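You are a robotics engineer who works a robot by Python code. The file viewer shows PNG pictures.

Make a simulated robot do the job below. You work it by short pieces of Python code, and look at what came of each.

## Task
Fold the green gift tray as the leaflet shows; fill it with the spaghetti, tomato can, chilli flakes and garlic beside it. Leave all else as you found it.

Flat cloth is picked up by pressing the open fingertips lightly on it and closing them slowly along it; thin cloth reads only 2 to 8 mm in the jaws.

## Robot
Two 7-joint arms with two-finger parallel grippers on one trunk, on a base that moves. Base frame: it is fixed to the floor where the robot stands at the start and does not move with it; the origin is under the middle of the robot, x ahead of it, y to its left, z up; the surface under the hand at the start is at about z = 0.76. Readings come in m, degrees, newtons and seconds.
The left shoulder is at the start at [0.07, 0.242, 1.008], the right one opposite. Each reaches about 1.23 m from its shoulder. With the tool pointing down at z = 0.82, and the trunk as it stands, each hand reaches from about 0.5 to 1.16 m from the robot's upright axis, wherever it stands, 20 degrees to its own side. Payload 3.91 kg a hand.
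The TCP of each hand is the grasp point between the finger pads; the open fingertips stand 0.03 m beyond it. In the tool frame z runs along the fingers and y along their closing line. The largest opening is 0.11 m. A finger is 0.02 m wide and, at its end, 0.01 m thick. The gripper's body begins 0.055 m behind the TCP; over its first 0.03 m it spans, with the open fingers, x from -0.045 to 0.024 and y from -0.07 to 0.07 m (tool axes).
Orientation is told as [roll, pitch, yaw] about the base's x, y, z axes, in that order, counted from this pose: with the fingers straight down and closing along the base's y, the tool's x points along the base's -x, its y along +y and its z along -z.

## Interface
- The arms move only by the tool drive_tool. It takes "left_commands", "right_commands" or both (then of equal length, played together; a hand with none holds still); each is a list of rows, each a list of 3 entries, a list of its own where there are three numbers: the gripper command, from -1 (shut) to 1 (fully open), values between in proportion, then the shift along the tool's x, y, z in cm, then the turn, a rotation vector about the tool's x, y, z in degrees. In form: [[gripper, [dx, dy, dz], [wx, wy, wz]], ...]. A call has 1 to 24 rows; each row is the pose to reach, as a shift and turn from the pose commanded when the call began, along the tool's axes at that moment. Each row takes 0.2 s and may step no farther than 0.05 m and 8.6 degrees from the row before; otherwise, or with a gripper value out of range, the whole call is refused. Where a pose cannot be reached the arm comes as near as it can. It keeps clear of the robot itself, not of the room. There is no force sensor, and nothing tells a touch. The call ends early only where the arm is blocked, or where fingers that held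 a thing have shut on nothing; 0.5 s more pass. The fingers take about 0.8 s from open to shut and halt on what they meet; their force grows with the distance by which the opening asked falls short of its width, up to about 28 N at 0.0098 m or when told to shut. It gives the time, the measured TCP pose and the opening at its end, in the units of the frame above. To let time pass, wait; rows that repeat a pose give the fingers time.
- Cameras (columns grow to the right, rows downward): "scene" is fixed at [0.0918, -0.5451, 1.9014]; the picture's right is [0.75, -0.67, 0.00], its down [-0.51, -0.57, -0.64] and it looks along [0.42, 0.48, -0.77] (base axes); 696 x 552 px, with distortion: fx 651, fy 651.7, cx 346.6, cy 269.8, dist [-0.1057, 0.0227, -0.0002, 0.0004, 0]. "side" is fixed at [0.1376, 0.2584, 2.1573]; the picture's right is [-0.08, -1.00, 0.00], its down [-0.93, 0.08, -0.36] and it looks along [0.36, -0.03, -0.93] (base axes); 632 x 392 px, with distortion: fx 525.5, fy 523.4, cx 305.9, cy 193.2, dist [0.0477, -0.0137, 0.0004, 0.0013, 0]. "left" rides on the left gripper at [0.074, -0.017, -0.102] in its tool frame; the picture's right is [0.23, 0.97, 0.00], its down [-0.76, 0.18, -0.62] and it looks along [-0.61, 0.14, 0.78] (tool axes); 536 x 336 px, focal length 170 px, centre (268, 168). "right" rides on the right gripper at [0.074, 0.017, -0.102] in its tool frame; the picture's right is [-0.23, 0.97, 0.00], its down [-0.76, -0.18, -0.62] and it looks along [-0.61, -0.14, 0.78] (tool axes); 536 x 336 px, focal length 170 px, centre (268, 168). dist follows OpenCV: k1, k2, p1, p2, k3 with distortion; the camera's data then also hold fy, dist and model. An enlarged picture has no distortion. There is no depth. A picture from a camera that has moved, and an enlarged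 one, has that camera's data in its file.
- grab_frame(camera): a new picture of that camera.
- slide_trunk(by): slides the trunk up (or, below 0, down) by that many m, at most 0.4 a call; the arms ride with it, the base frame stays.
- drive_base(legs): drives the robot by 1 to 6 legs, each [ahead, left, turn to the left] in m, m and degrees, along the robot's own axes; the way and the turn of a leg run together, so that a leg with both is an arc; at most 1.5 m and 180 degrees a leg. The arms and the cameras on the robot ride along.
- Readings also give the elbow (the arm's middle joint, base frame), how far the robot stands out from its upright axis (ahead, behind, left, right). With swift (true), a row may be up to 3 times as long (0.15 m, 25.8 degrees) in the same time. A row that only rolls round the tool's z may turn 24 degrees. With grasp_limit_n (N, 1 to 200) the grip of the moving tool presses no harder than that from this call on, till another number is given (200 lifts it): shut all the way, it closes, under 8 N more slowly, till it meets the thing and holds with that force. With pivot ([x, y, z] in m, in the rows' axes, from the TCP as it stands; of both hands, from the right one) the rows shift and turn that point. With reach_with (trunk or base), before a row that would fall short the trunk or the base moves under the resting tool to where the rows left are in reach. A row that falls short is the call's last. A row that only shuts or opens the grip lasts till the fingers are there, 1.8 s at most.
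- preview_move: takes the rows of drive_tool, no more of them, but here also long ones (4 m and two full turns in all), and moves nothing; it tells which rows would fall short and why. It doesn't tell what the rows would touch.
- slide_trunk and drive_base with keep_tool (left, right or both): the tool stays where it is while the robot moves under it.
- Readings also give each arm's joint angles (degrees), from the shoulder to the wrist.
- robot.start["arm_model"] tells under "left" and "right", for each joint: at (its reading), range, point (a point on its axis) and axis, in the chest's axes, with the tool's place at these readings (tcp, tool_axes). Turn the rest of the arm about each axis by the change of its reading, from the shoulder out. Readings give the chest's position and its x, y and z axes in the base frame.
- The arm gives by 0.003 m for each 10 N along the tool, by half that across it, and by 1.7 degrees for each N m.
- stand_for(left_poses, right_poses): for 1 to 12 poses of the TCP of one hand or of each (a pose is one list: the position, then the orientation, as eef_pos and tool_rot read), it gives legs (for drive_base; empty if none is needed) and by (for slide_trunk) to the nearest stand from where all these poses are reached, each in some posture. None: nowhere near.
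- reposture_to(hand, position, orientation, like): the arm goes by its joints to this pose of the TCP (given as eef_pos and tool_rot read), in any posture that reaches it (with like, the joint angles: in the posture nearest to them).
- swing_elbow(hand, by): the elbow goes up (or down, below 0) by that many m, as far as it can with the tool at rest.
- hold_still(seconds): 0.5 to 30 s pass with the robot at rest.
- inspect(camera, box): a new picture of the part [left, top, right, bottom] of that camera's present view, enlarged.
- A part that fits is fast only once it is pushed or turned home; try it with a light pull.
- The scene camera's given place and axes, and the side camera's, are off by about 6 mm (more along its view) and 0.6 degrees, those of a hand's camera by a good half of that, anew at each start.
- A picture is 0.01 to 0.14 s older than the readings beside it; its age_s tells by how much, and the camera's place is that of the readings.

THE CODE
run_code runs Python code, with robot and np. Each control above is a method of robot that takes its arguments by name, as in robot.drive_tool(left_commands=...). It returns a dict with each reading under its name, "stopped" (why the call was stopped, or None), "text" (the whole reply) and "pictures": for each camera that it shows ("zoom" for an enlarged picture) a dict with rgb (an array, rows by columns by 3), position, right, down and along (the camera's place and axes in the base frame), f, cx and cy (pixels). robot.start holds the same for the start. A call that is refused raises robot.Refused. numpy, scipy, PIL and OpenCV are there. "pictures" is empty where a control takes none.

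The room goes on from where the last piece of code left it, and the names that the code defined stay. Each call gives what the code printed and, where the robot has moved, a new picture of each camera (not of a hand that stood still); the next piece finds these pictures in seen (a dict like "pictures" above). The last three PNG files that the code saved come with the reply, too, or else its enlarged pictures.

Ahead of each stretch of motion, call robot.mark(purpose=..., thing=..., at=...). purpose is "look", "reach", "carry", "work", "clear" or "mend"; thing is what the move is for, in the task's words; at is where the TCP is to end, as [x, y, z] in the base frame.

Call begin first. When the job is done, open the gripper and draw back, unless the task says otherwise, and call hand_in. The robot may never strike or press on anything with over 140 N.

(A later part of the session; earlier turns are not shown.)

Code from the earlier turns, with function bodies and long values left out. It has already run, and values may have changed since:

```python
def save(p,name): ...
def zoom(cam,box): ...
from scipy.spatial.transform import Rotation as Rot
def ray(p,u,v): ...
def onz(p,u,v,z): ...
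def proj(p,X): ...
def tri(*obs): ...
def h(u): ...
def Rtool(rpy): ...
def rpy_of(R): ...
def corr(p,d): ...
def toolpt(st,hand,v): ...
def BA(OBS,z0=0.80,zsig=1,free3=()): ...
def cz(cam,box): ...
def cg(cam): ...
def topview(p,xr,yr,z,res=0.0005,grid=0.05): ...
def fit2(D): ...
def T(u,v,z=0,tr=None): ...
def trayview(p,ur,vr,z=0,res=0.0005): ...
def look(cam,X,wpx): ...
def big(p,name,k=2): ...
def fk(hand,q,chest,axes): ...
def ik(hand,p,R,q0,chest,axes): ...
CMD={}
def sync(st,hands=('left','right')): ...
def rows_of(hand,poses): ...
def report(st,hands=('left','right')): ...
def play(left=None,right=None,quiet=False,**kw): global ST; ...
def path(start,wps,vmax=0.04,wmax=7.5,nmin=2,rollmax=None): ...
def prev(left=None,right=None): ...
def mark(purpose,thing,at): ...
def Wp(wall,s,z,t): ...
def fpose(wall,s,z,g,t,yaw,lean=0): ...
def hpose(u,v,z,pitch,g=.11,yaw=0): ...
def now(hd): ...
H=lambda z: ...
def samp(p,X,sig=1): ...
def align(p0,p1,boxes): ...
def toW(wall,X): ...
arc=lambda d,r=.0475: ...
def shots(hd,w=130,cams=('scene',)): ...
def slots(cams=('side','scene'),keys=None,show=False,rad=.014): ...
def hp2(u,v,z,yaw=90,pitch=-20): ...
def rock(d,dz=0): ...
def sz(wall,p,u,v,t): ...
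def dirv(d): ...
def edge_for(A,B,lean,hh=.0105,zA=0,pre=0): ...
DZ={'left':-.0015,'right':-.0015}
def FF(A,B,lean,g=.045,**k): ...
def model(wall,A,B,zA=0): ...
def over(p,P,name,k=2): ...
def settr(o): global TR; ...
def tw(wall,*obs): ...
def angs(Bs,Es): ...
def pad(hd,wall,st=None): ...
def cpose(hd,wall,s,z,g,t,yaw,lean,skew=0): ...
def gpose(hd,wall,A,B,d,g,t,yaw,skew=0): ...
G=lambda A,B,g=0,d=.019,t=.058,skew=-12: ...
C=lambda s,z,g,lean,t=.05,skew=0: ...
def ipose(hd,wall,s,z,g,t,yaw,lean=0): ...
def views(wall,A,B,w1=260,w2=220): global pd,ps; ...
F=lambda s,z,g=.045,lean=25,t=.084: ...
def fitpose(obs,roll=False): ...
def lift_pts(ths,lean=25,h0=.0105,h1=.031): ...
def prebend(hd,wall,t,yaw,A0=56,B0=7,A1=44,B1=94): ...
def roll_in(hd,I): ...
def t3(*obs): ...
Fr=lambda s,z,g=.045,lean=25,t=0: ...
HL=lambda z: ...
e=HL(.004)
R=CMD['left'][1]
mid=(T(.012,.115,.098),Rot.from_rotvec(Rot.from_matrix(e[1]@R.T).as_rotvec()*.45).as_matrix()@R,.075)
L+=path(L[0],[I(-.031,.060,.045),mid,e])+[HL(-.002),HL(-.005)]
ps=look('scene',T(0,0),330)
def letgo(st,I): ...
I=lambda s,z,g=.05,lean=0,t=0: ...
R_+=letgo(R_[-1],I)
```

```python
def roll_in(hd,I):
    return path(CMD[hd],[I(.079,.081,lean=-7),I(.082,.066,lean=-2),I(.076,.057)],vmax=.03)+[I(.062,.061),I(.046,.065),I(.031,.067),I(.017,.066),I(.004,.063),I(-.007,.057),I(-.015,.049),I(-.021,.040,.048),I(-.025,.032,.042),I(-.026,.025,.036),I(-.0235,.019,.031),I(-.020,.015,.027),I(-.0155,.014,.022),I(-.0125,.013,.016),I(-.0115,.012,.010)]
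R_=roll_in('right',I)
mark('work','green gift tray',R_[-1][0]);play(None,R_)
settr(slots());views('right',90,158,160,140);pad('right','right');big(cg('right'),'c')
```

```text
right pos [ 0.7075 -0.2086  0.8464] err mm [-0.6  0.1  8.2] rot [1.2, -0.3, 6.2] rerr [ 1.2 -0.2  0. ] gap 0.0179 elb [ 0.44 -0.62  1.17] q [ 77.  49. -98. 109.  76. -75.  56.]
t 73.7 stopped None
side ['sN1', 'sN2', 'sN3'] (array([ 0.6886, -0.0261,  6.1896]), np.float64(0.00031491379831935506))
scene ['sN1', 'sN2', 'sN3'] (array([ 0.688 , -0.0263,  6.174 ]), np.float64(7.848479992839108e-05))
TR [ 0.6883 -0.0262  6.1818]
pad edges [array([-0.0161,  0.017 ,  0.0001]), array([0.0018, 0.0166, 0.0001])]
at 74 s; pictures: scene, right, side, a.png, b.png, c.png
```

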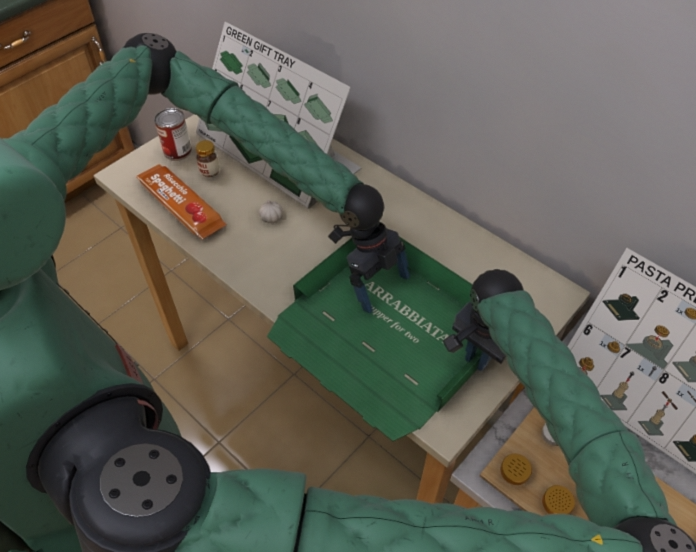

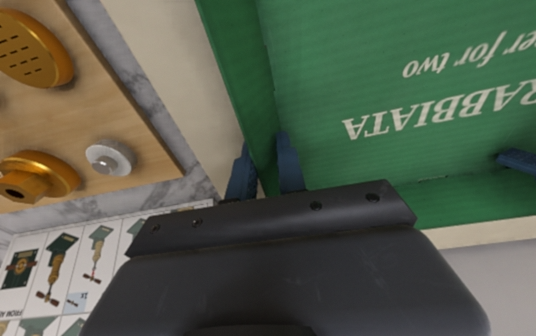

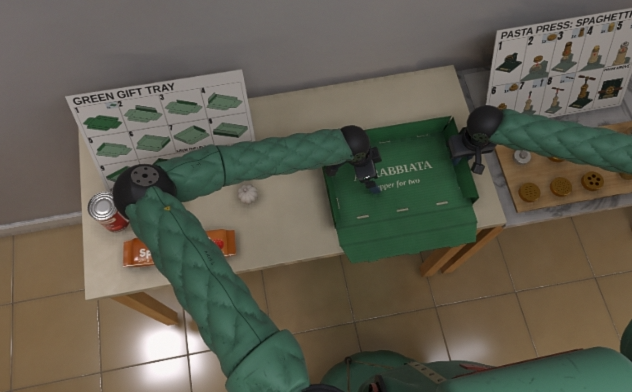

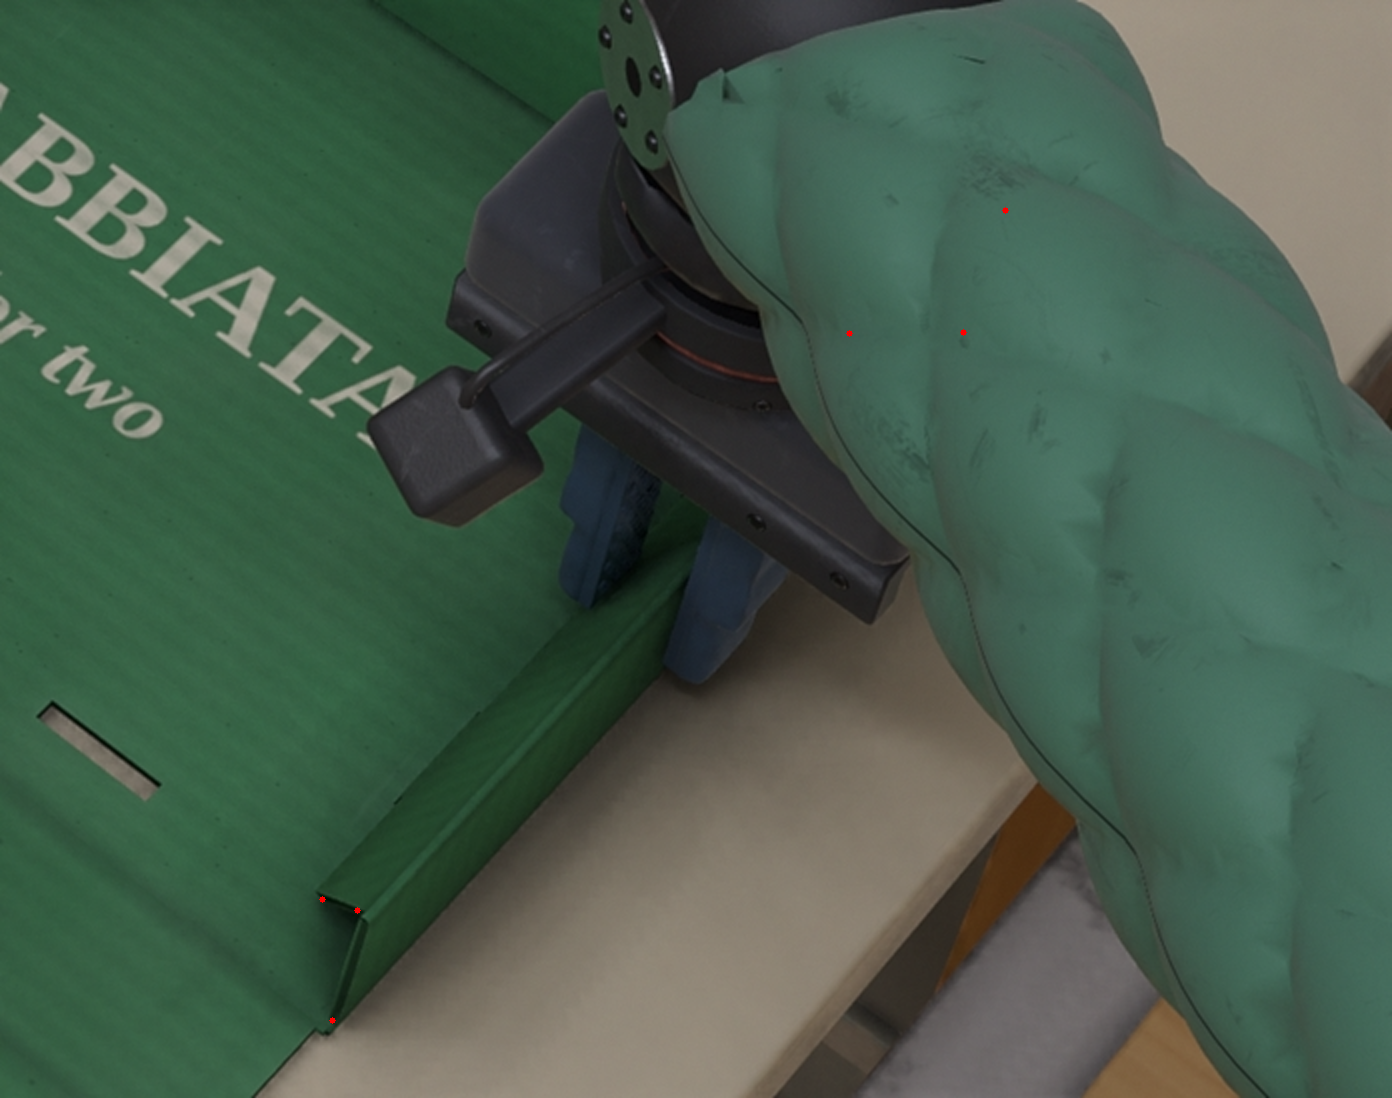

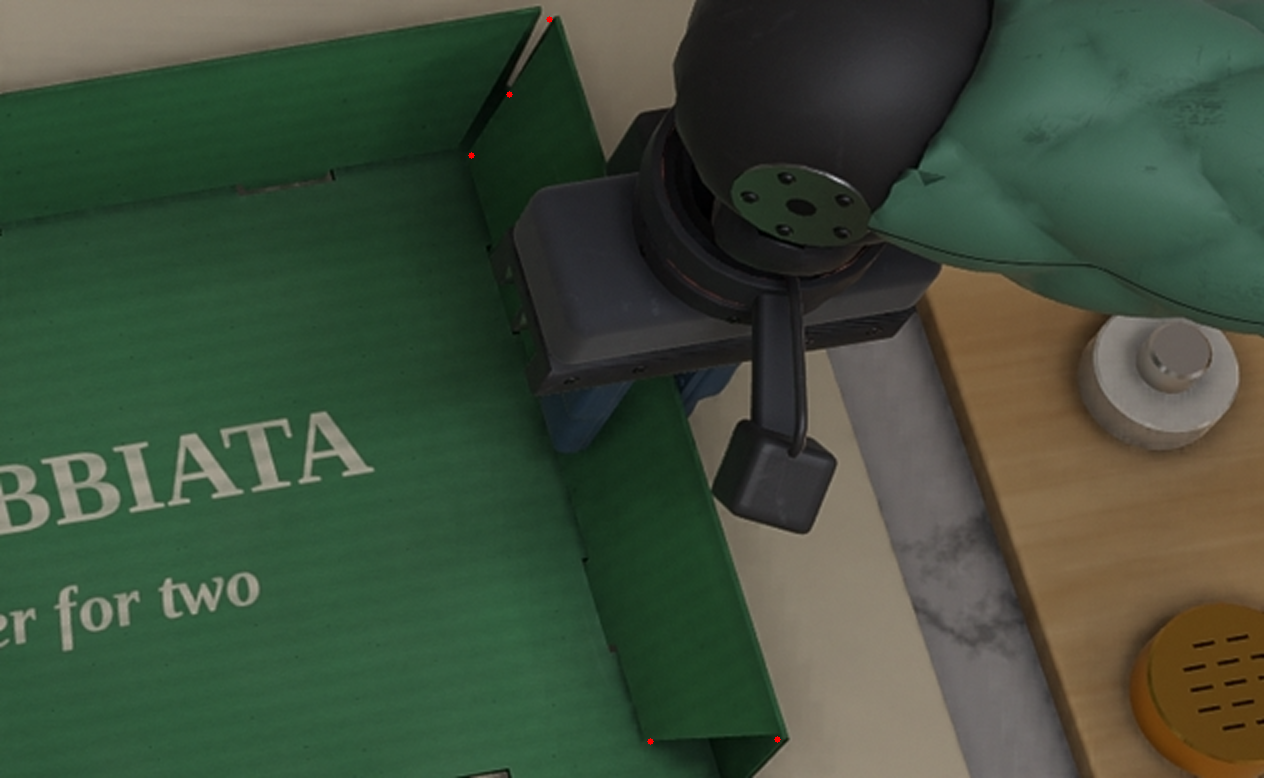

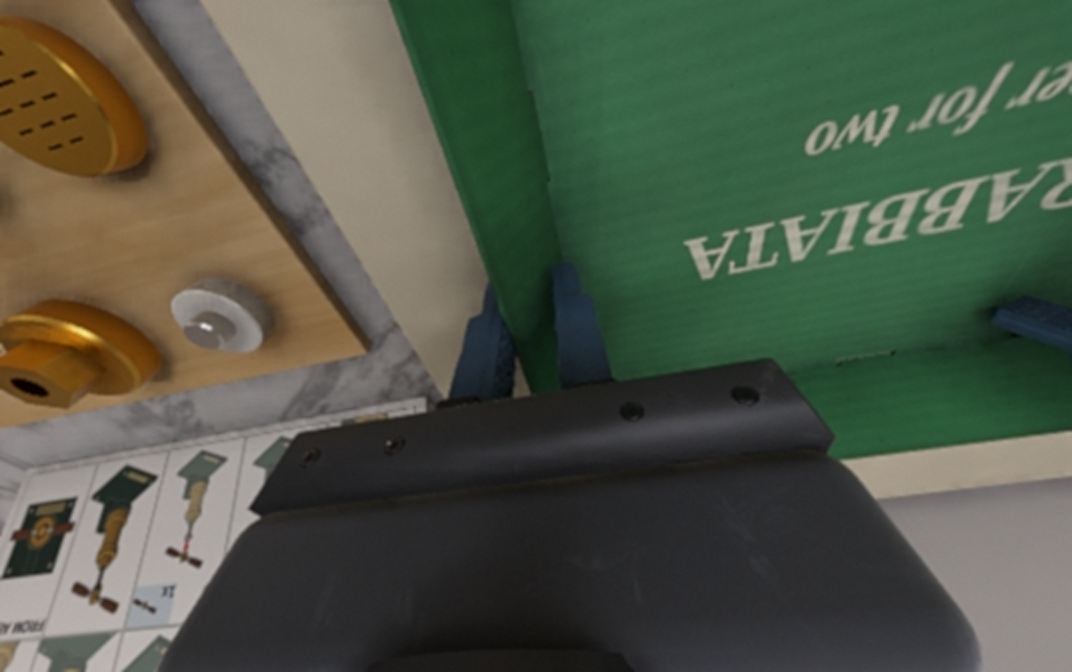

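```python
R_=[I(-.007,.0135,.005)]
mark('work','green gift tray',R_[-1][0]);play(None,R_)
settr(slots());views('right',90,158,160,140);pad('right','right');big(look('right',Wp('right',-.02,0,-.05),150),'c')
```

```text
right pos [ 0.7075 -0.209   0.8463] err mm [-0.8  1.6  6.6] rot [0.8, -0.2, 6.1] rerr [ 0.8 -0.1 -0.1] gap 0.0153 elb [ 0.44 -0.62  1.17] q [ 77.  49. -98. 109.  76. -75.  56.]
t 74.3 stopped None
side ['sN1', 'sN2', 'sN3'] (array([ 0.6886, -0.0261,  6.1827]), np.float64(0.00020880152224336812))
scene ['sN1', 'sN2', 'sN3'] (array([ 0.6879, -0.0262,  6.1803]), np.float64(0.00011961967206132462))
TR [ 0.6883 -0.0261  6.1815]
pad edges [array([-0.0138,  0.0169, -0.0005]), array([ 0.0015,  0.0167, -0.0005])]
at 74 s; pictures: scene, side, a.png, b.png, c.png
```

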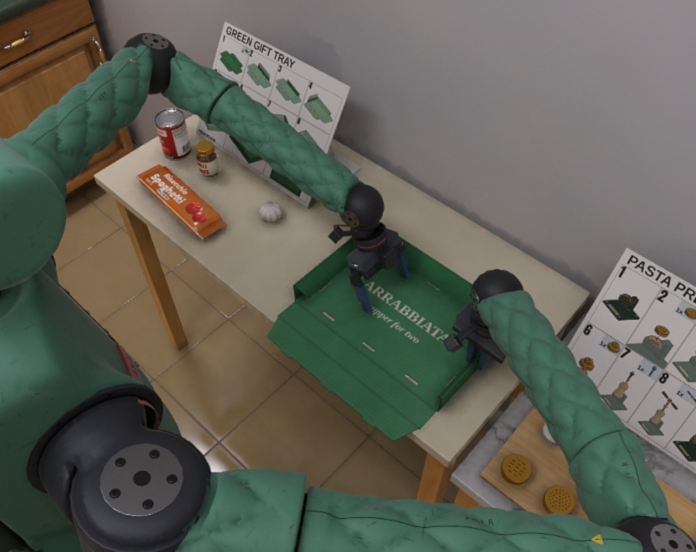

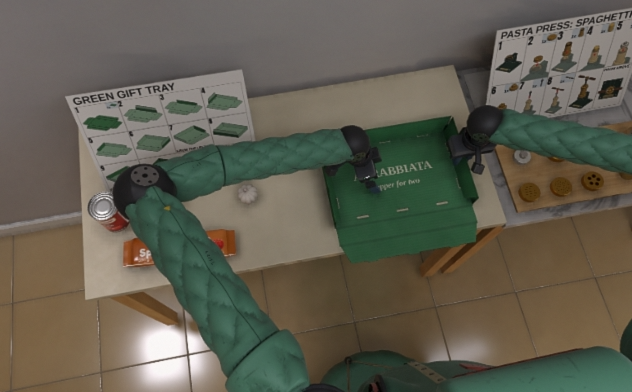

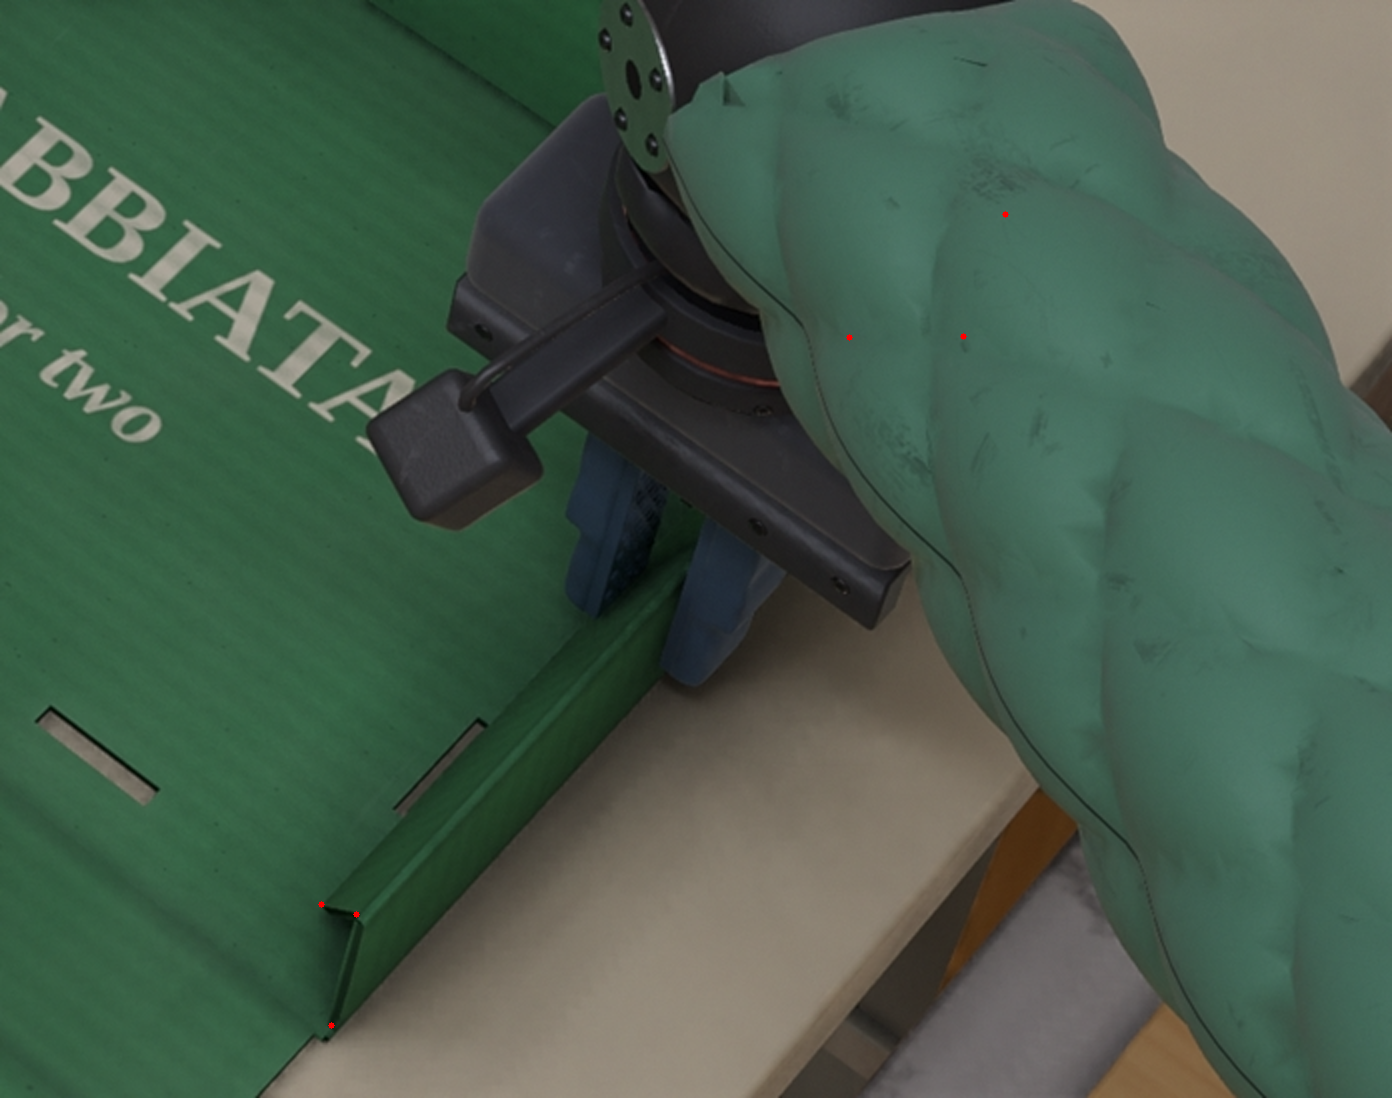

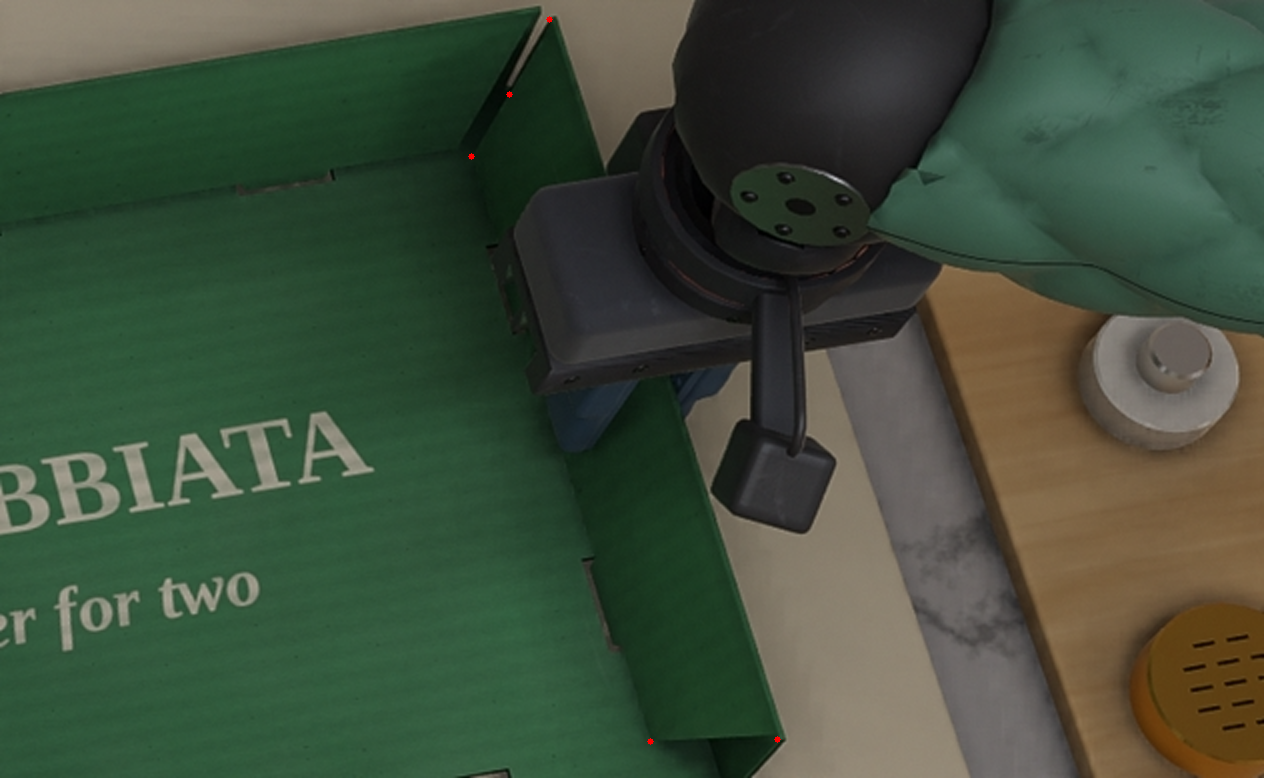

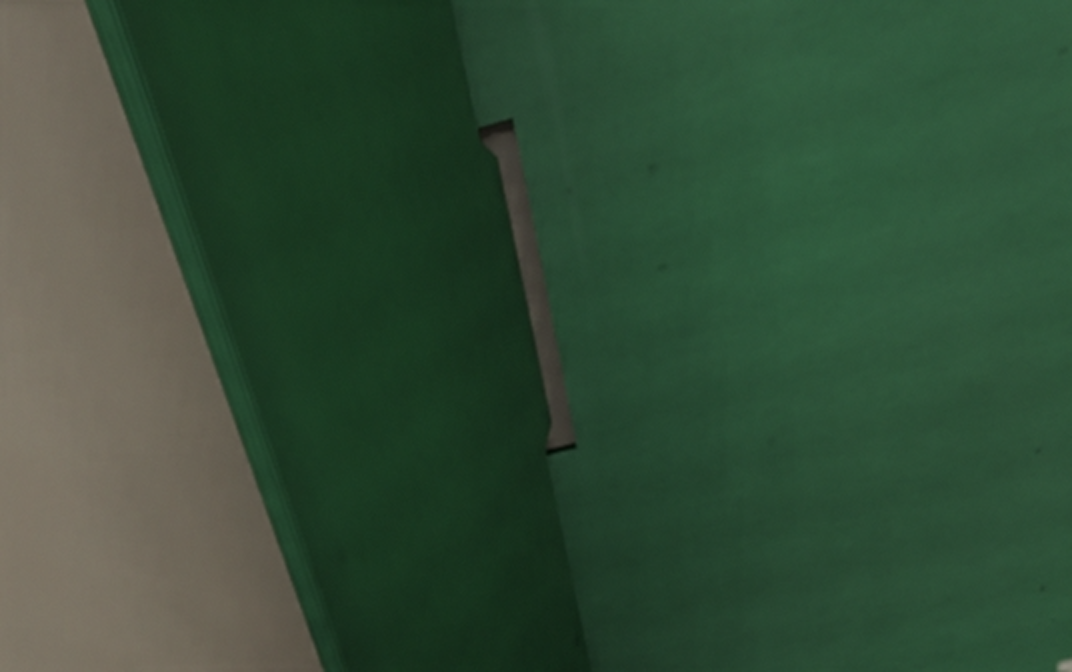

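```python
Fn=lambda s,z,g=.045,lean=25,t=-.055: fpose('near',s,z+DZ['right'],g,t,90,lean)
e=Fn(.111,.006);R=CMD['right'][1]
mid=(T(-.11,-.13,.10),Rot.from_rotvec(Rot.from_matrix(e[1]@R.T).as_rotvec()*.5).as_matrix()@R,.045)
R_=[I(-.023,.016,.032)]
R_+=path(R_[0],[I(-.029,.062,.045),mid,e])+[Fn(.109,-.004),Fn(.106,-.011),Fn(.102,-.013)]
prev(None,R_);print(len(R_))
```

```text
every row is in reach
23
at 74 s; pictures: scene, side
```

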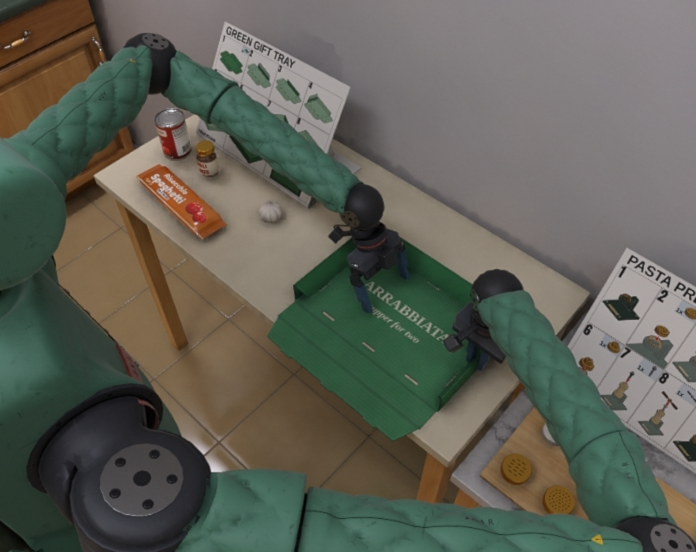

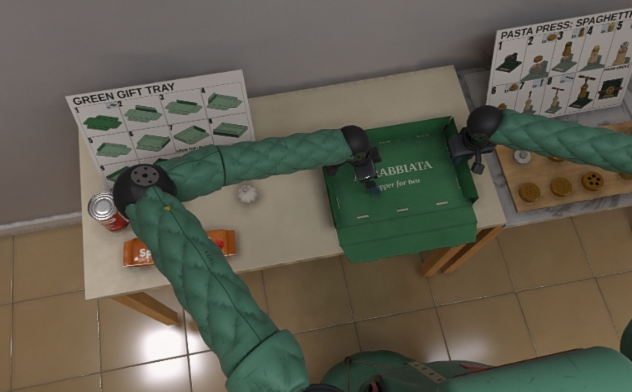

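```python
mark('reach','green gift tray',R_[-1][0]);play(None,R_)
settr(slots());pad('right','near');ps=look('scene',T(0,0),330);big(ps,'a');big(cg('right'),'b')
```

```text
right pos [ 0.4751 -0.1032  0.8239] err mm [-1.1  1.2  4. ] rot [-25.1, -0.1, 96.0] rerr [ 0.1 -0.1 -0.2] gap 0.046 elb [ 0.48 -0.57  1.16] q [  79.   42. -120.  140.   30.  -80.   15.]
t 79.3 stopped None
side ['sN1', 'sN2', 'sN3'] (array([ 0.6886, -0.026 ,  6.1855]), np.float64(0.0002471997919997193))
scene ['sN1', 'sN2', 'sN3'] (array([ 0.688 , -0.0262,  6.1757]), np.float64(2.5710222143260353e-05))
TR [ 0.6883 -0.0261  6.1806]
pad edges [array([ 0.1035, -0.0119, -0.054 ]), array([ 0.0619,  0.0076, -0.0542])]
at 79 s; pictures: scene, right, side, a.png, b.png
```

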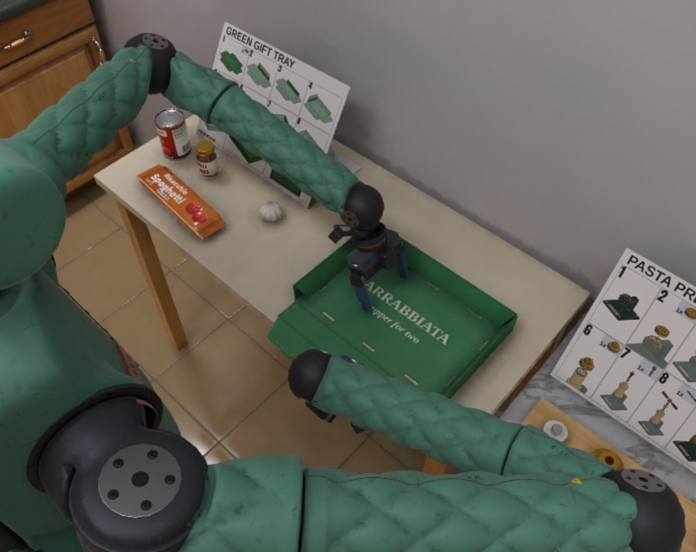

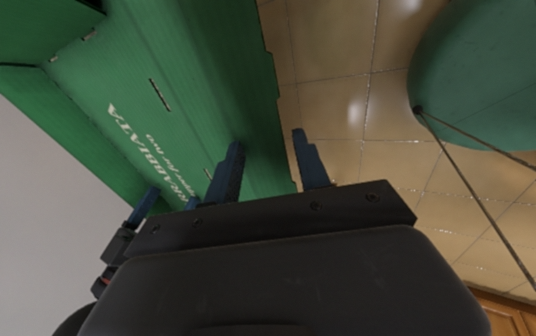

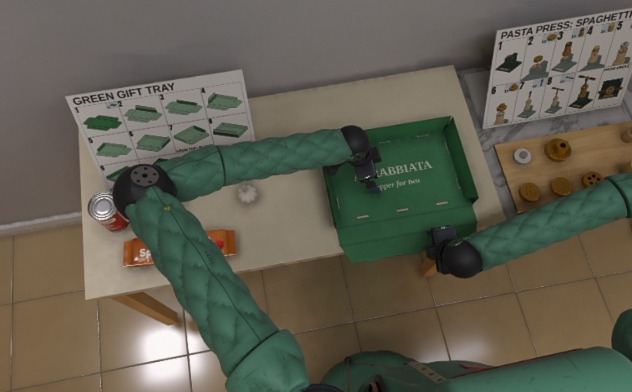

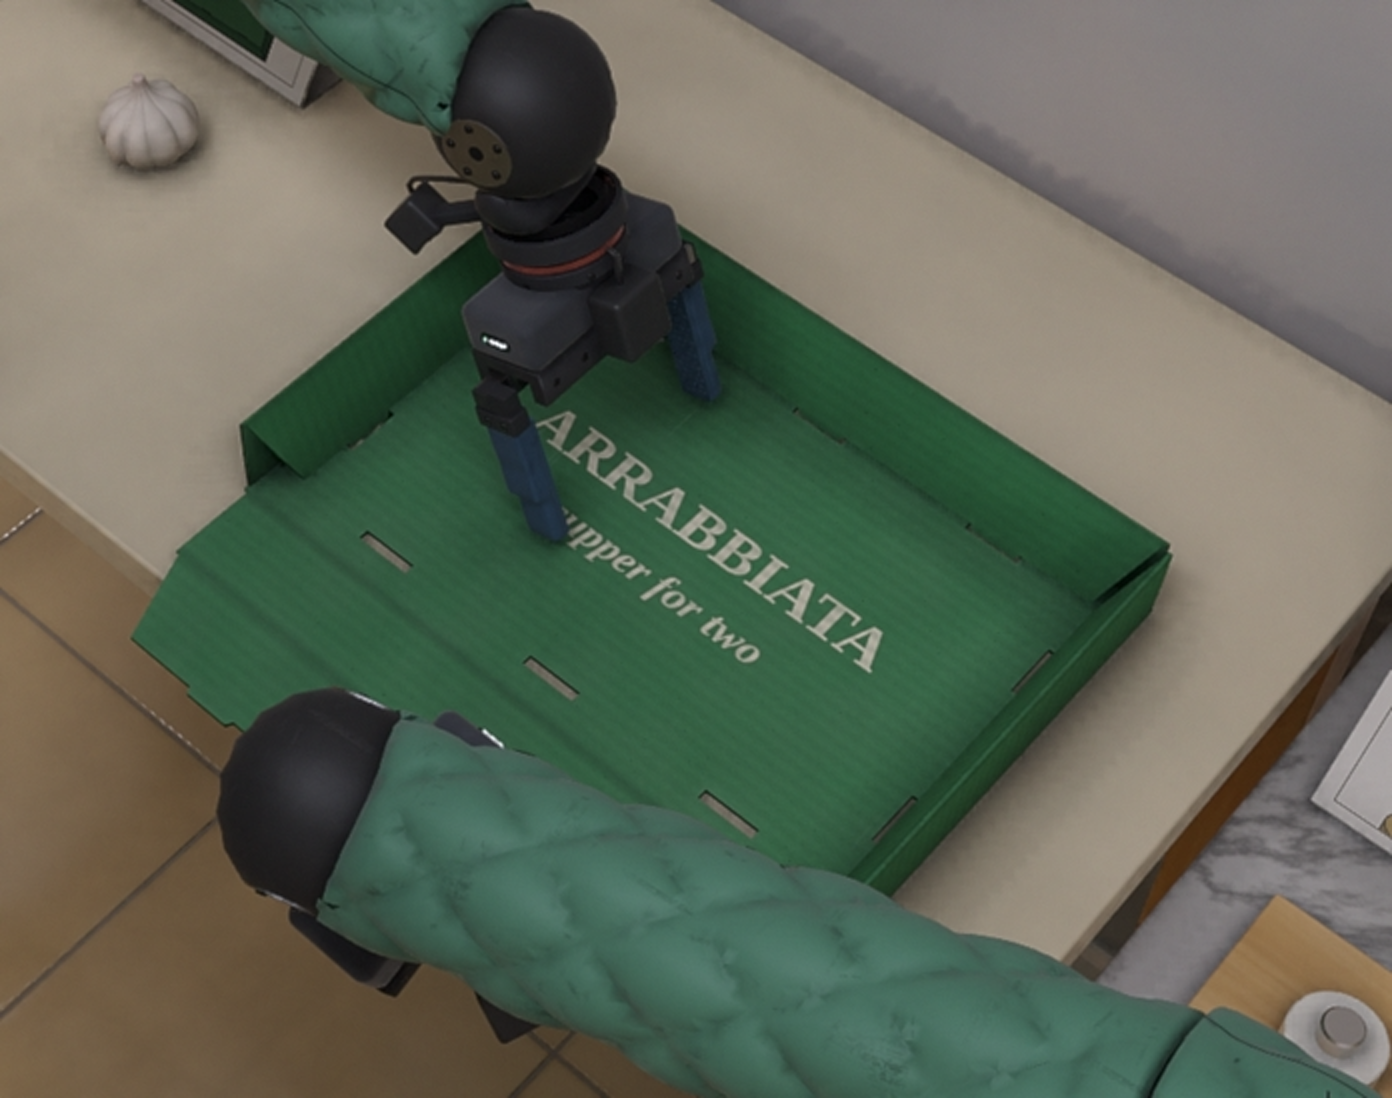

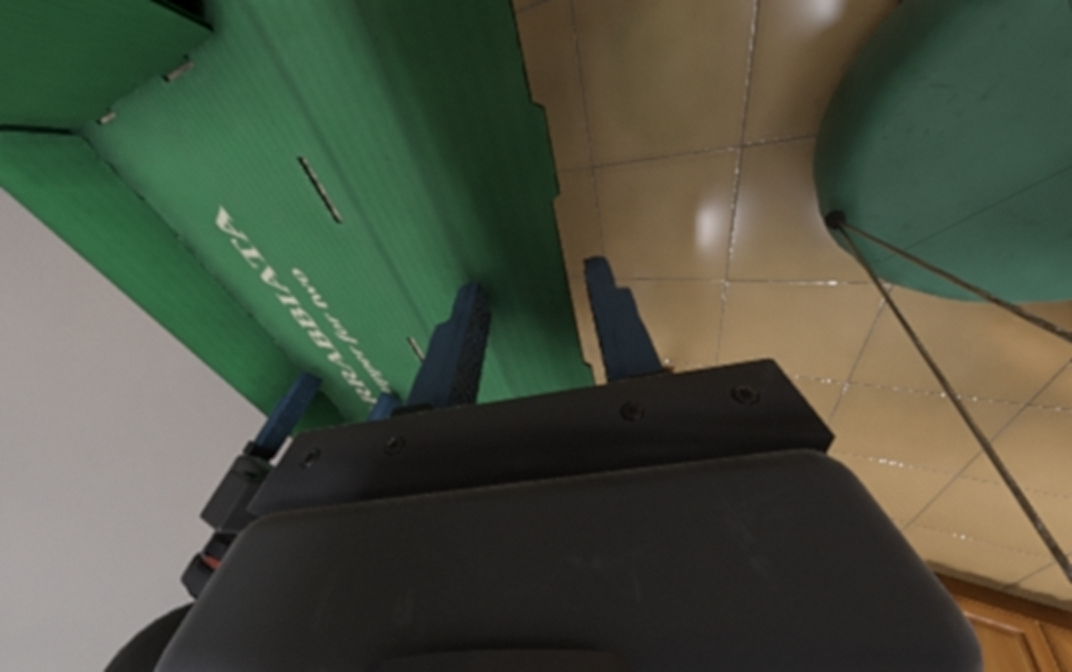

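```python
R_=[Fn(s-.0015,z) for s,z in lift_pts([0,6,15,24,34,44,52,57])]
prev(None,R_)
mark('work','green gift tray',R_[-1][0]);play(None,R_)
settr(slots());views('near',53,7,300,220);pad('right','near');big(cg('right'),'c')
```

```text
every row is in reach
right pos [ 0.5315 -0.0969  0.8954] err mm [-5.2  0.9  7.5] rot [-24.6, 0.1, 96.2] rerr [-0.1  0.4  0. ] gap 0.0471 elb [ 0.49 -0.58  1.22] q [  87.   42. -114.  138.   42.  -77.   10.]
t 81.2 stopped None
side ['sN1', 'sN2'] (array([ 0.6926, -0.0241,  6.9827]), np.float64(0.00039377795578188213))
TR [ 0.6926 -0.0241  6.9827]
pad edges [array([ 0.0532,  0.0586, -0.0522]), array([ 0.0104,  0.0782, -0.0527])]
at 81 s; pictures: scene, right, side, a.png, b.png, c.png
```

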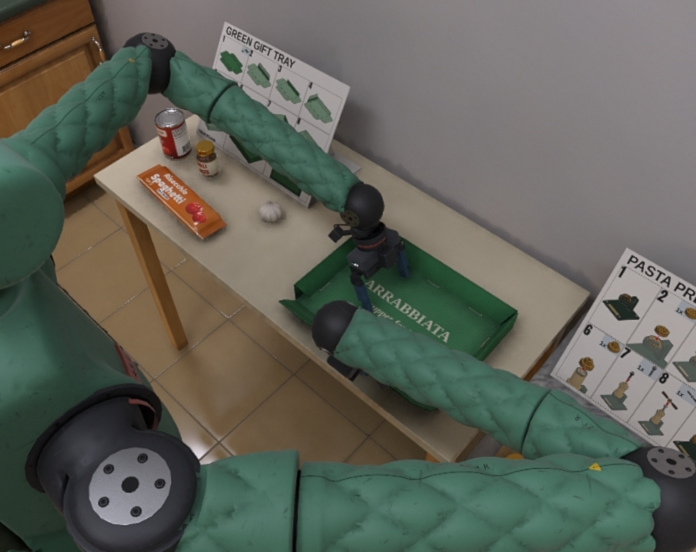

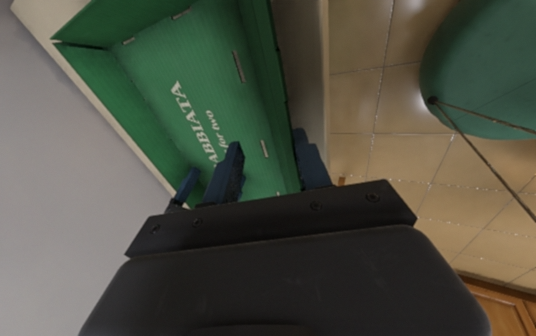

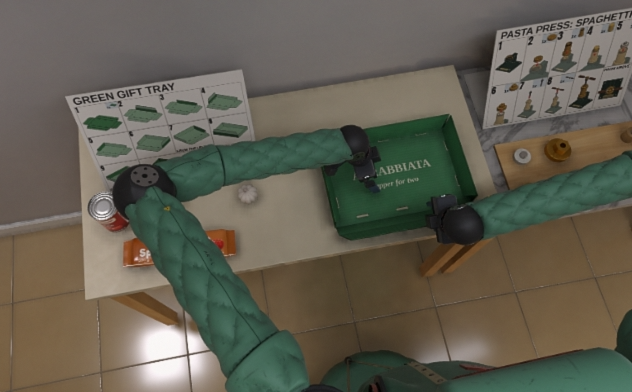

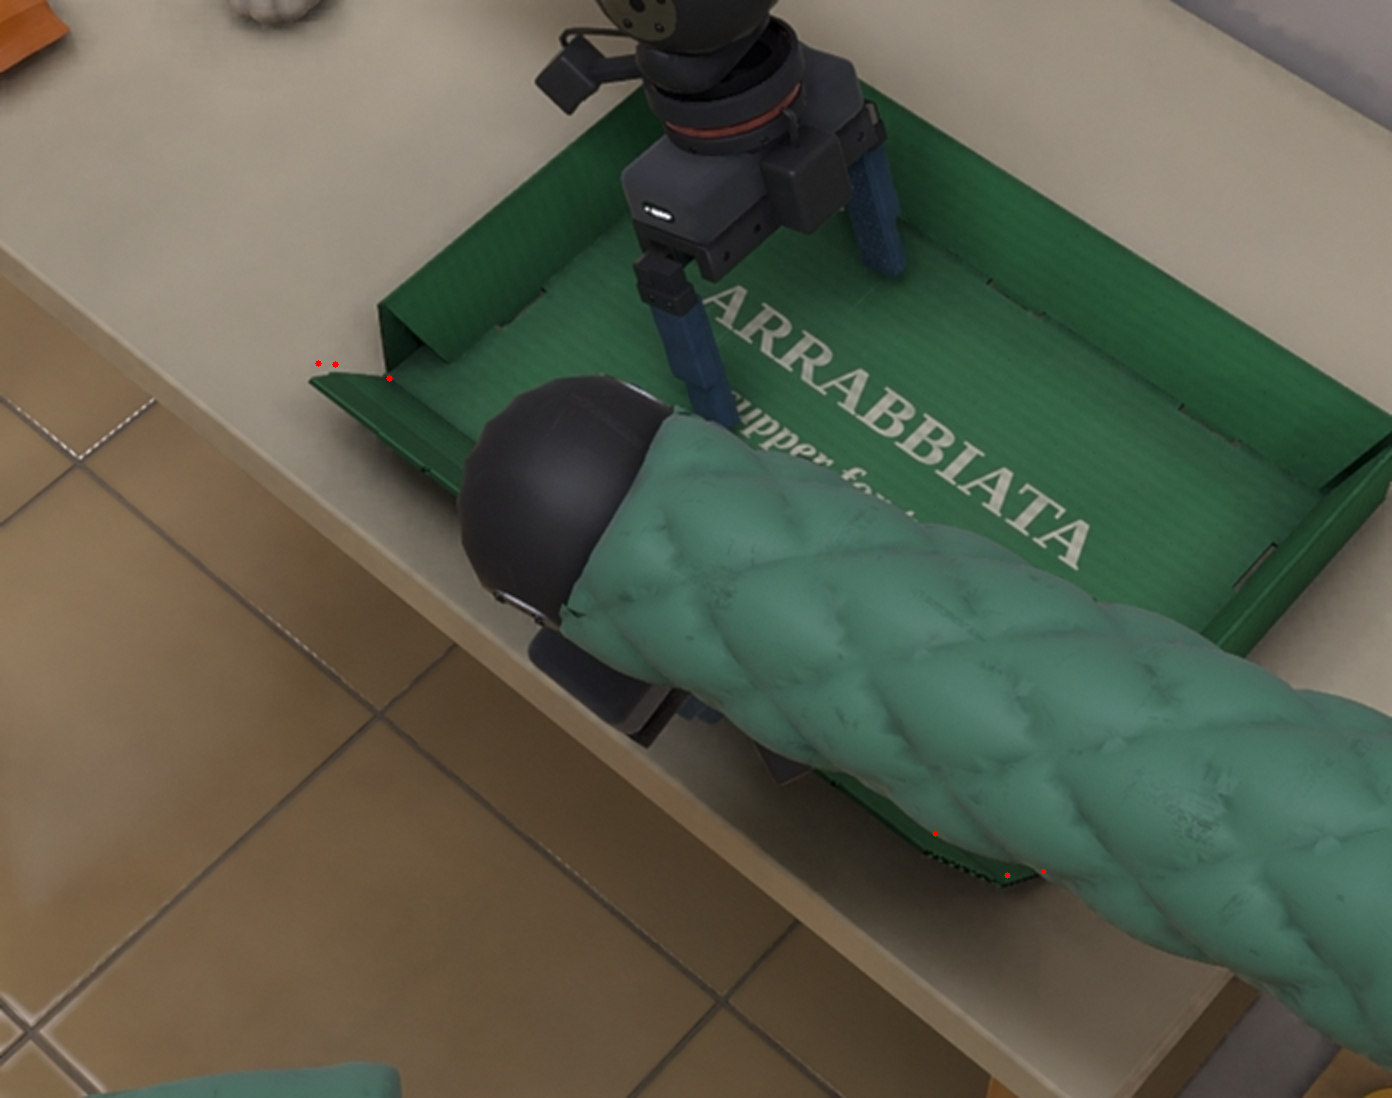

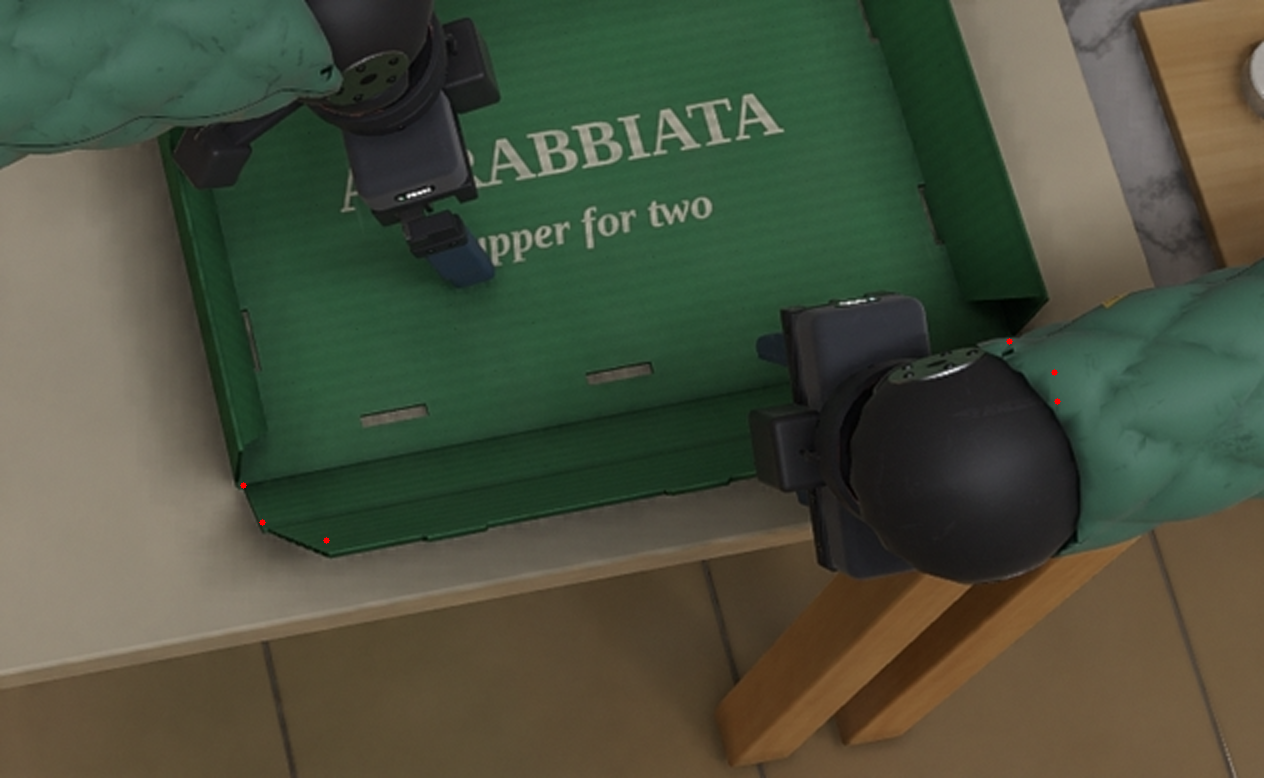

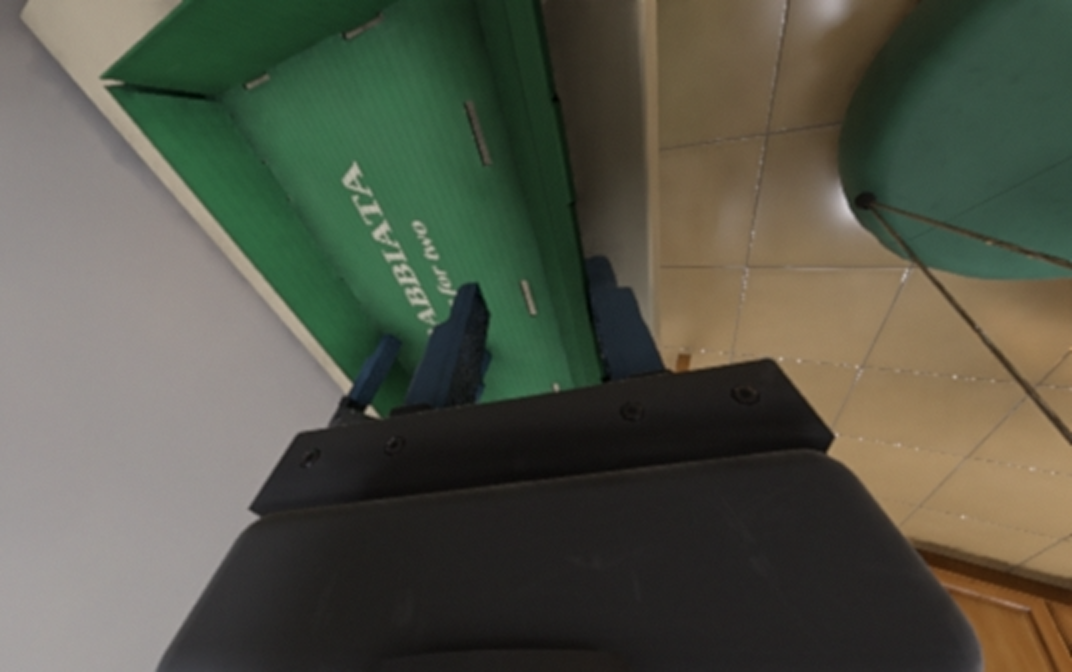

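```python
G=lambda A,B,g=0: gpose('right','near',A,B,.027,g,-.053,90)
R_=path(CMD['right'],[G(52,11)],nmin=3); R_=[(p,R,g) for (p,R,_),g in zip(R_,np.linspace(.045,0,len(R_)+1)[1:])]
mark('work','green gift tray',G(39,94)[0]);play(None,R_)
o=slots();pad('right','near');views('near',52,11,300,220)
w=np.cumsum([.5,.9]+[1]*7+[.5]);w/=w[-1]
R_=[G(52-13*x,11+83*x) for x in w];prev(None,R_)
```

```text
right pos [ 0.5191 -0.0969  0.8867] err mm [0.9 1.9 0.6] rot [-27.1, 0.1, 96.7] rerr [-0.1 -0.1 -0.3] gap 0.0021 elb [ 0.49 -0.58  1.21] q [  85.   42. -116.  140.   37.  -79.   12.]
t 82.1 stopped None
side ['sN1', 'sN2'] (array([ 0.6914, -0.024 ,  6.7245]), np.float64(0.0001962844069301195))
pad edges [array([ 0.0435,  0.0607, -0.0515]), array([ 0.0416,  0.0617, -0.0516])]
every row is in reach
at 82 s; pictures: scene, right, side, a.png, b.png
```

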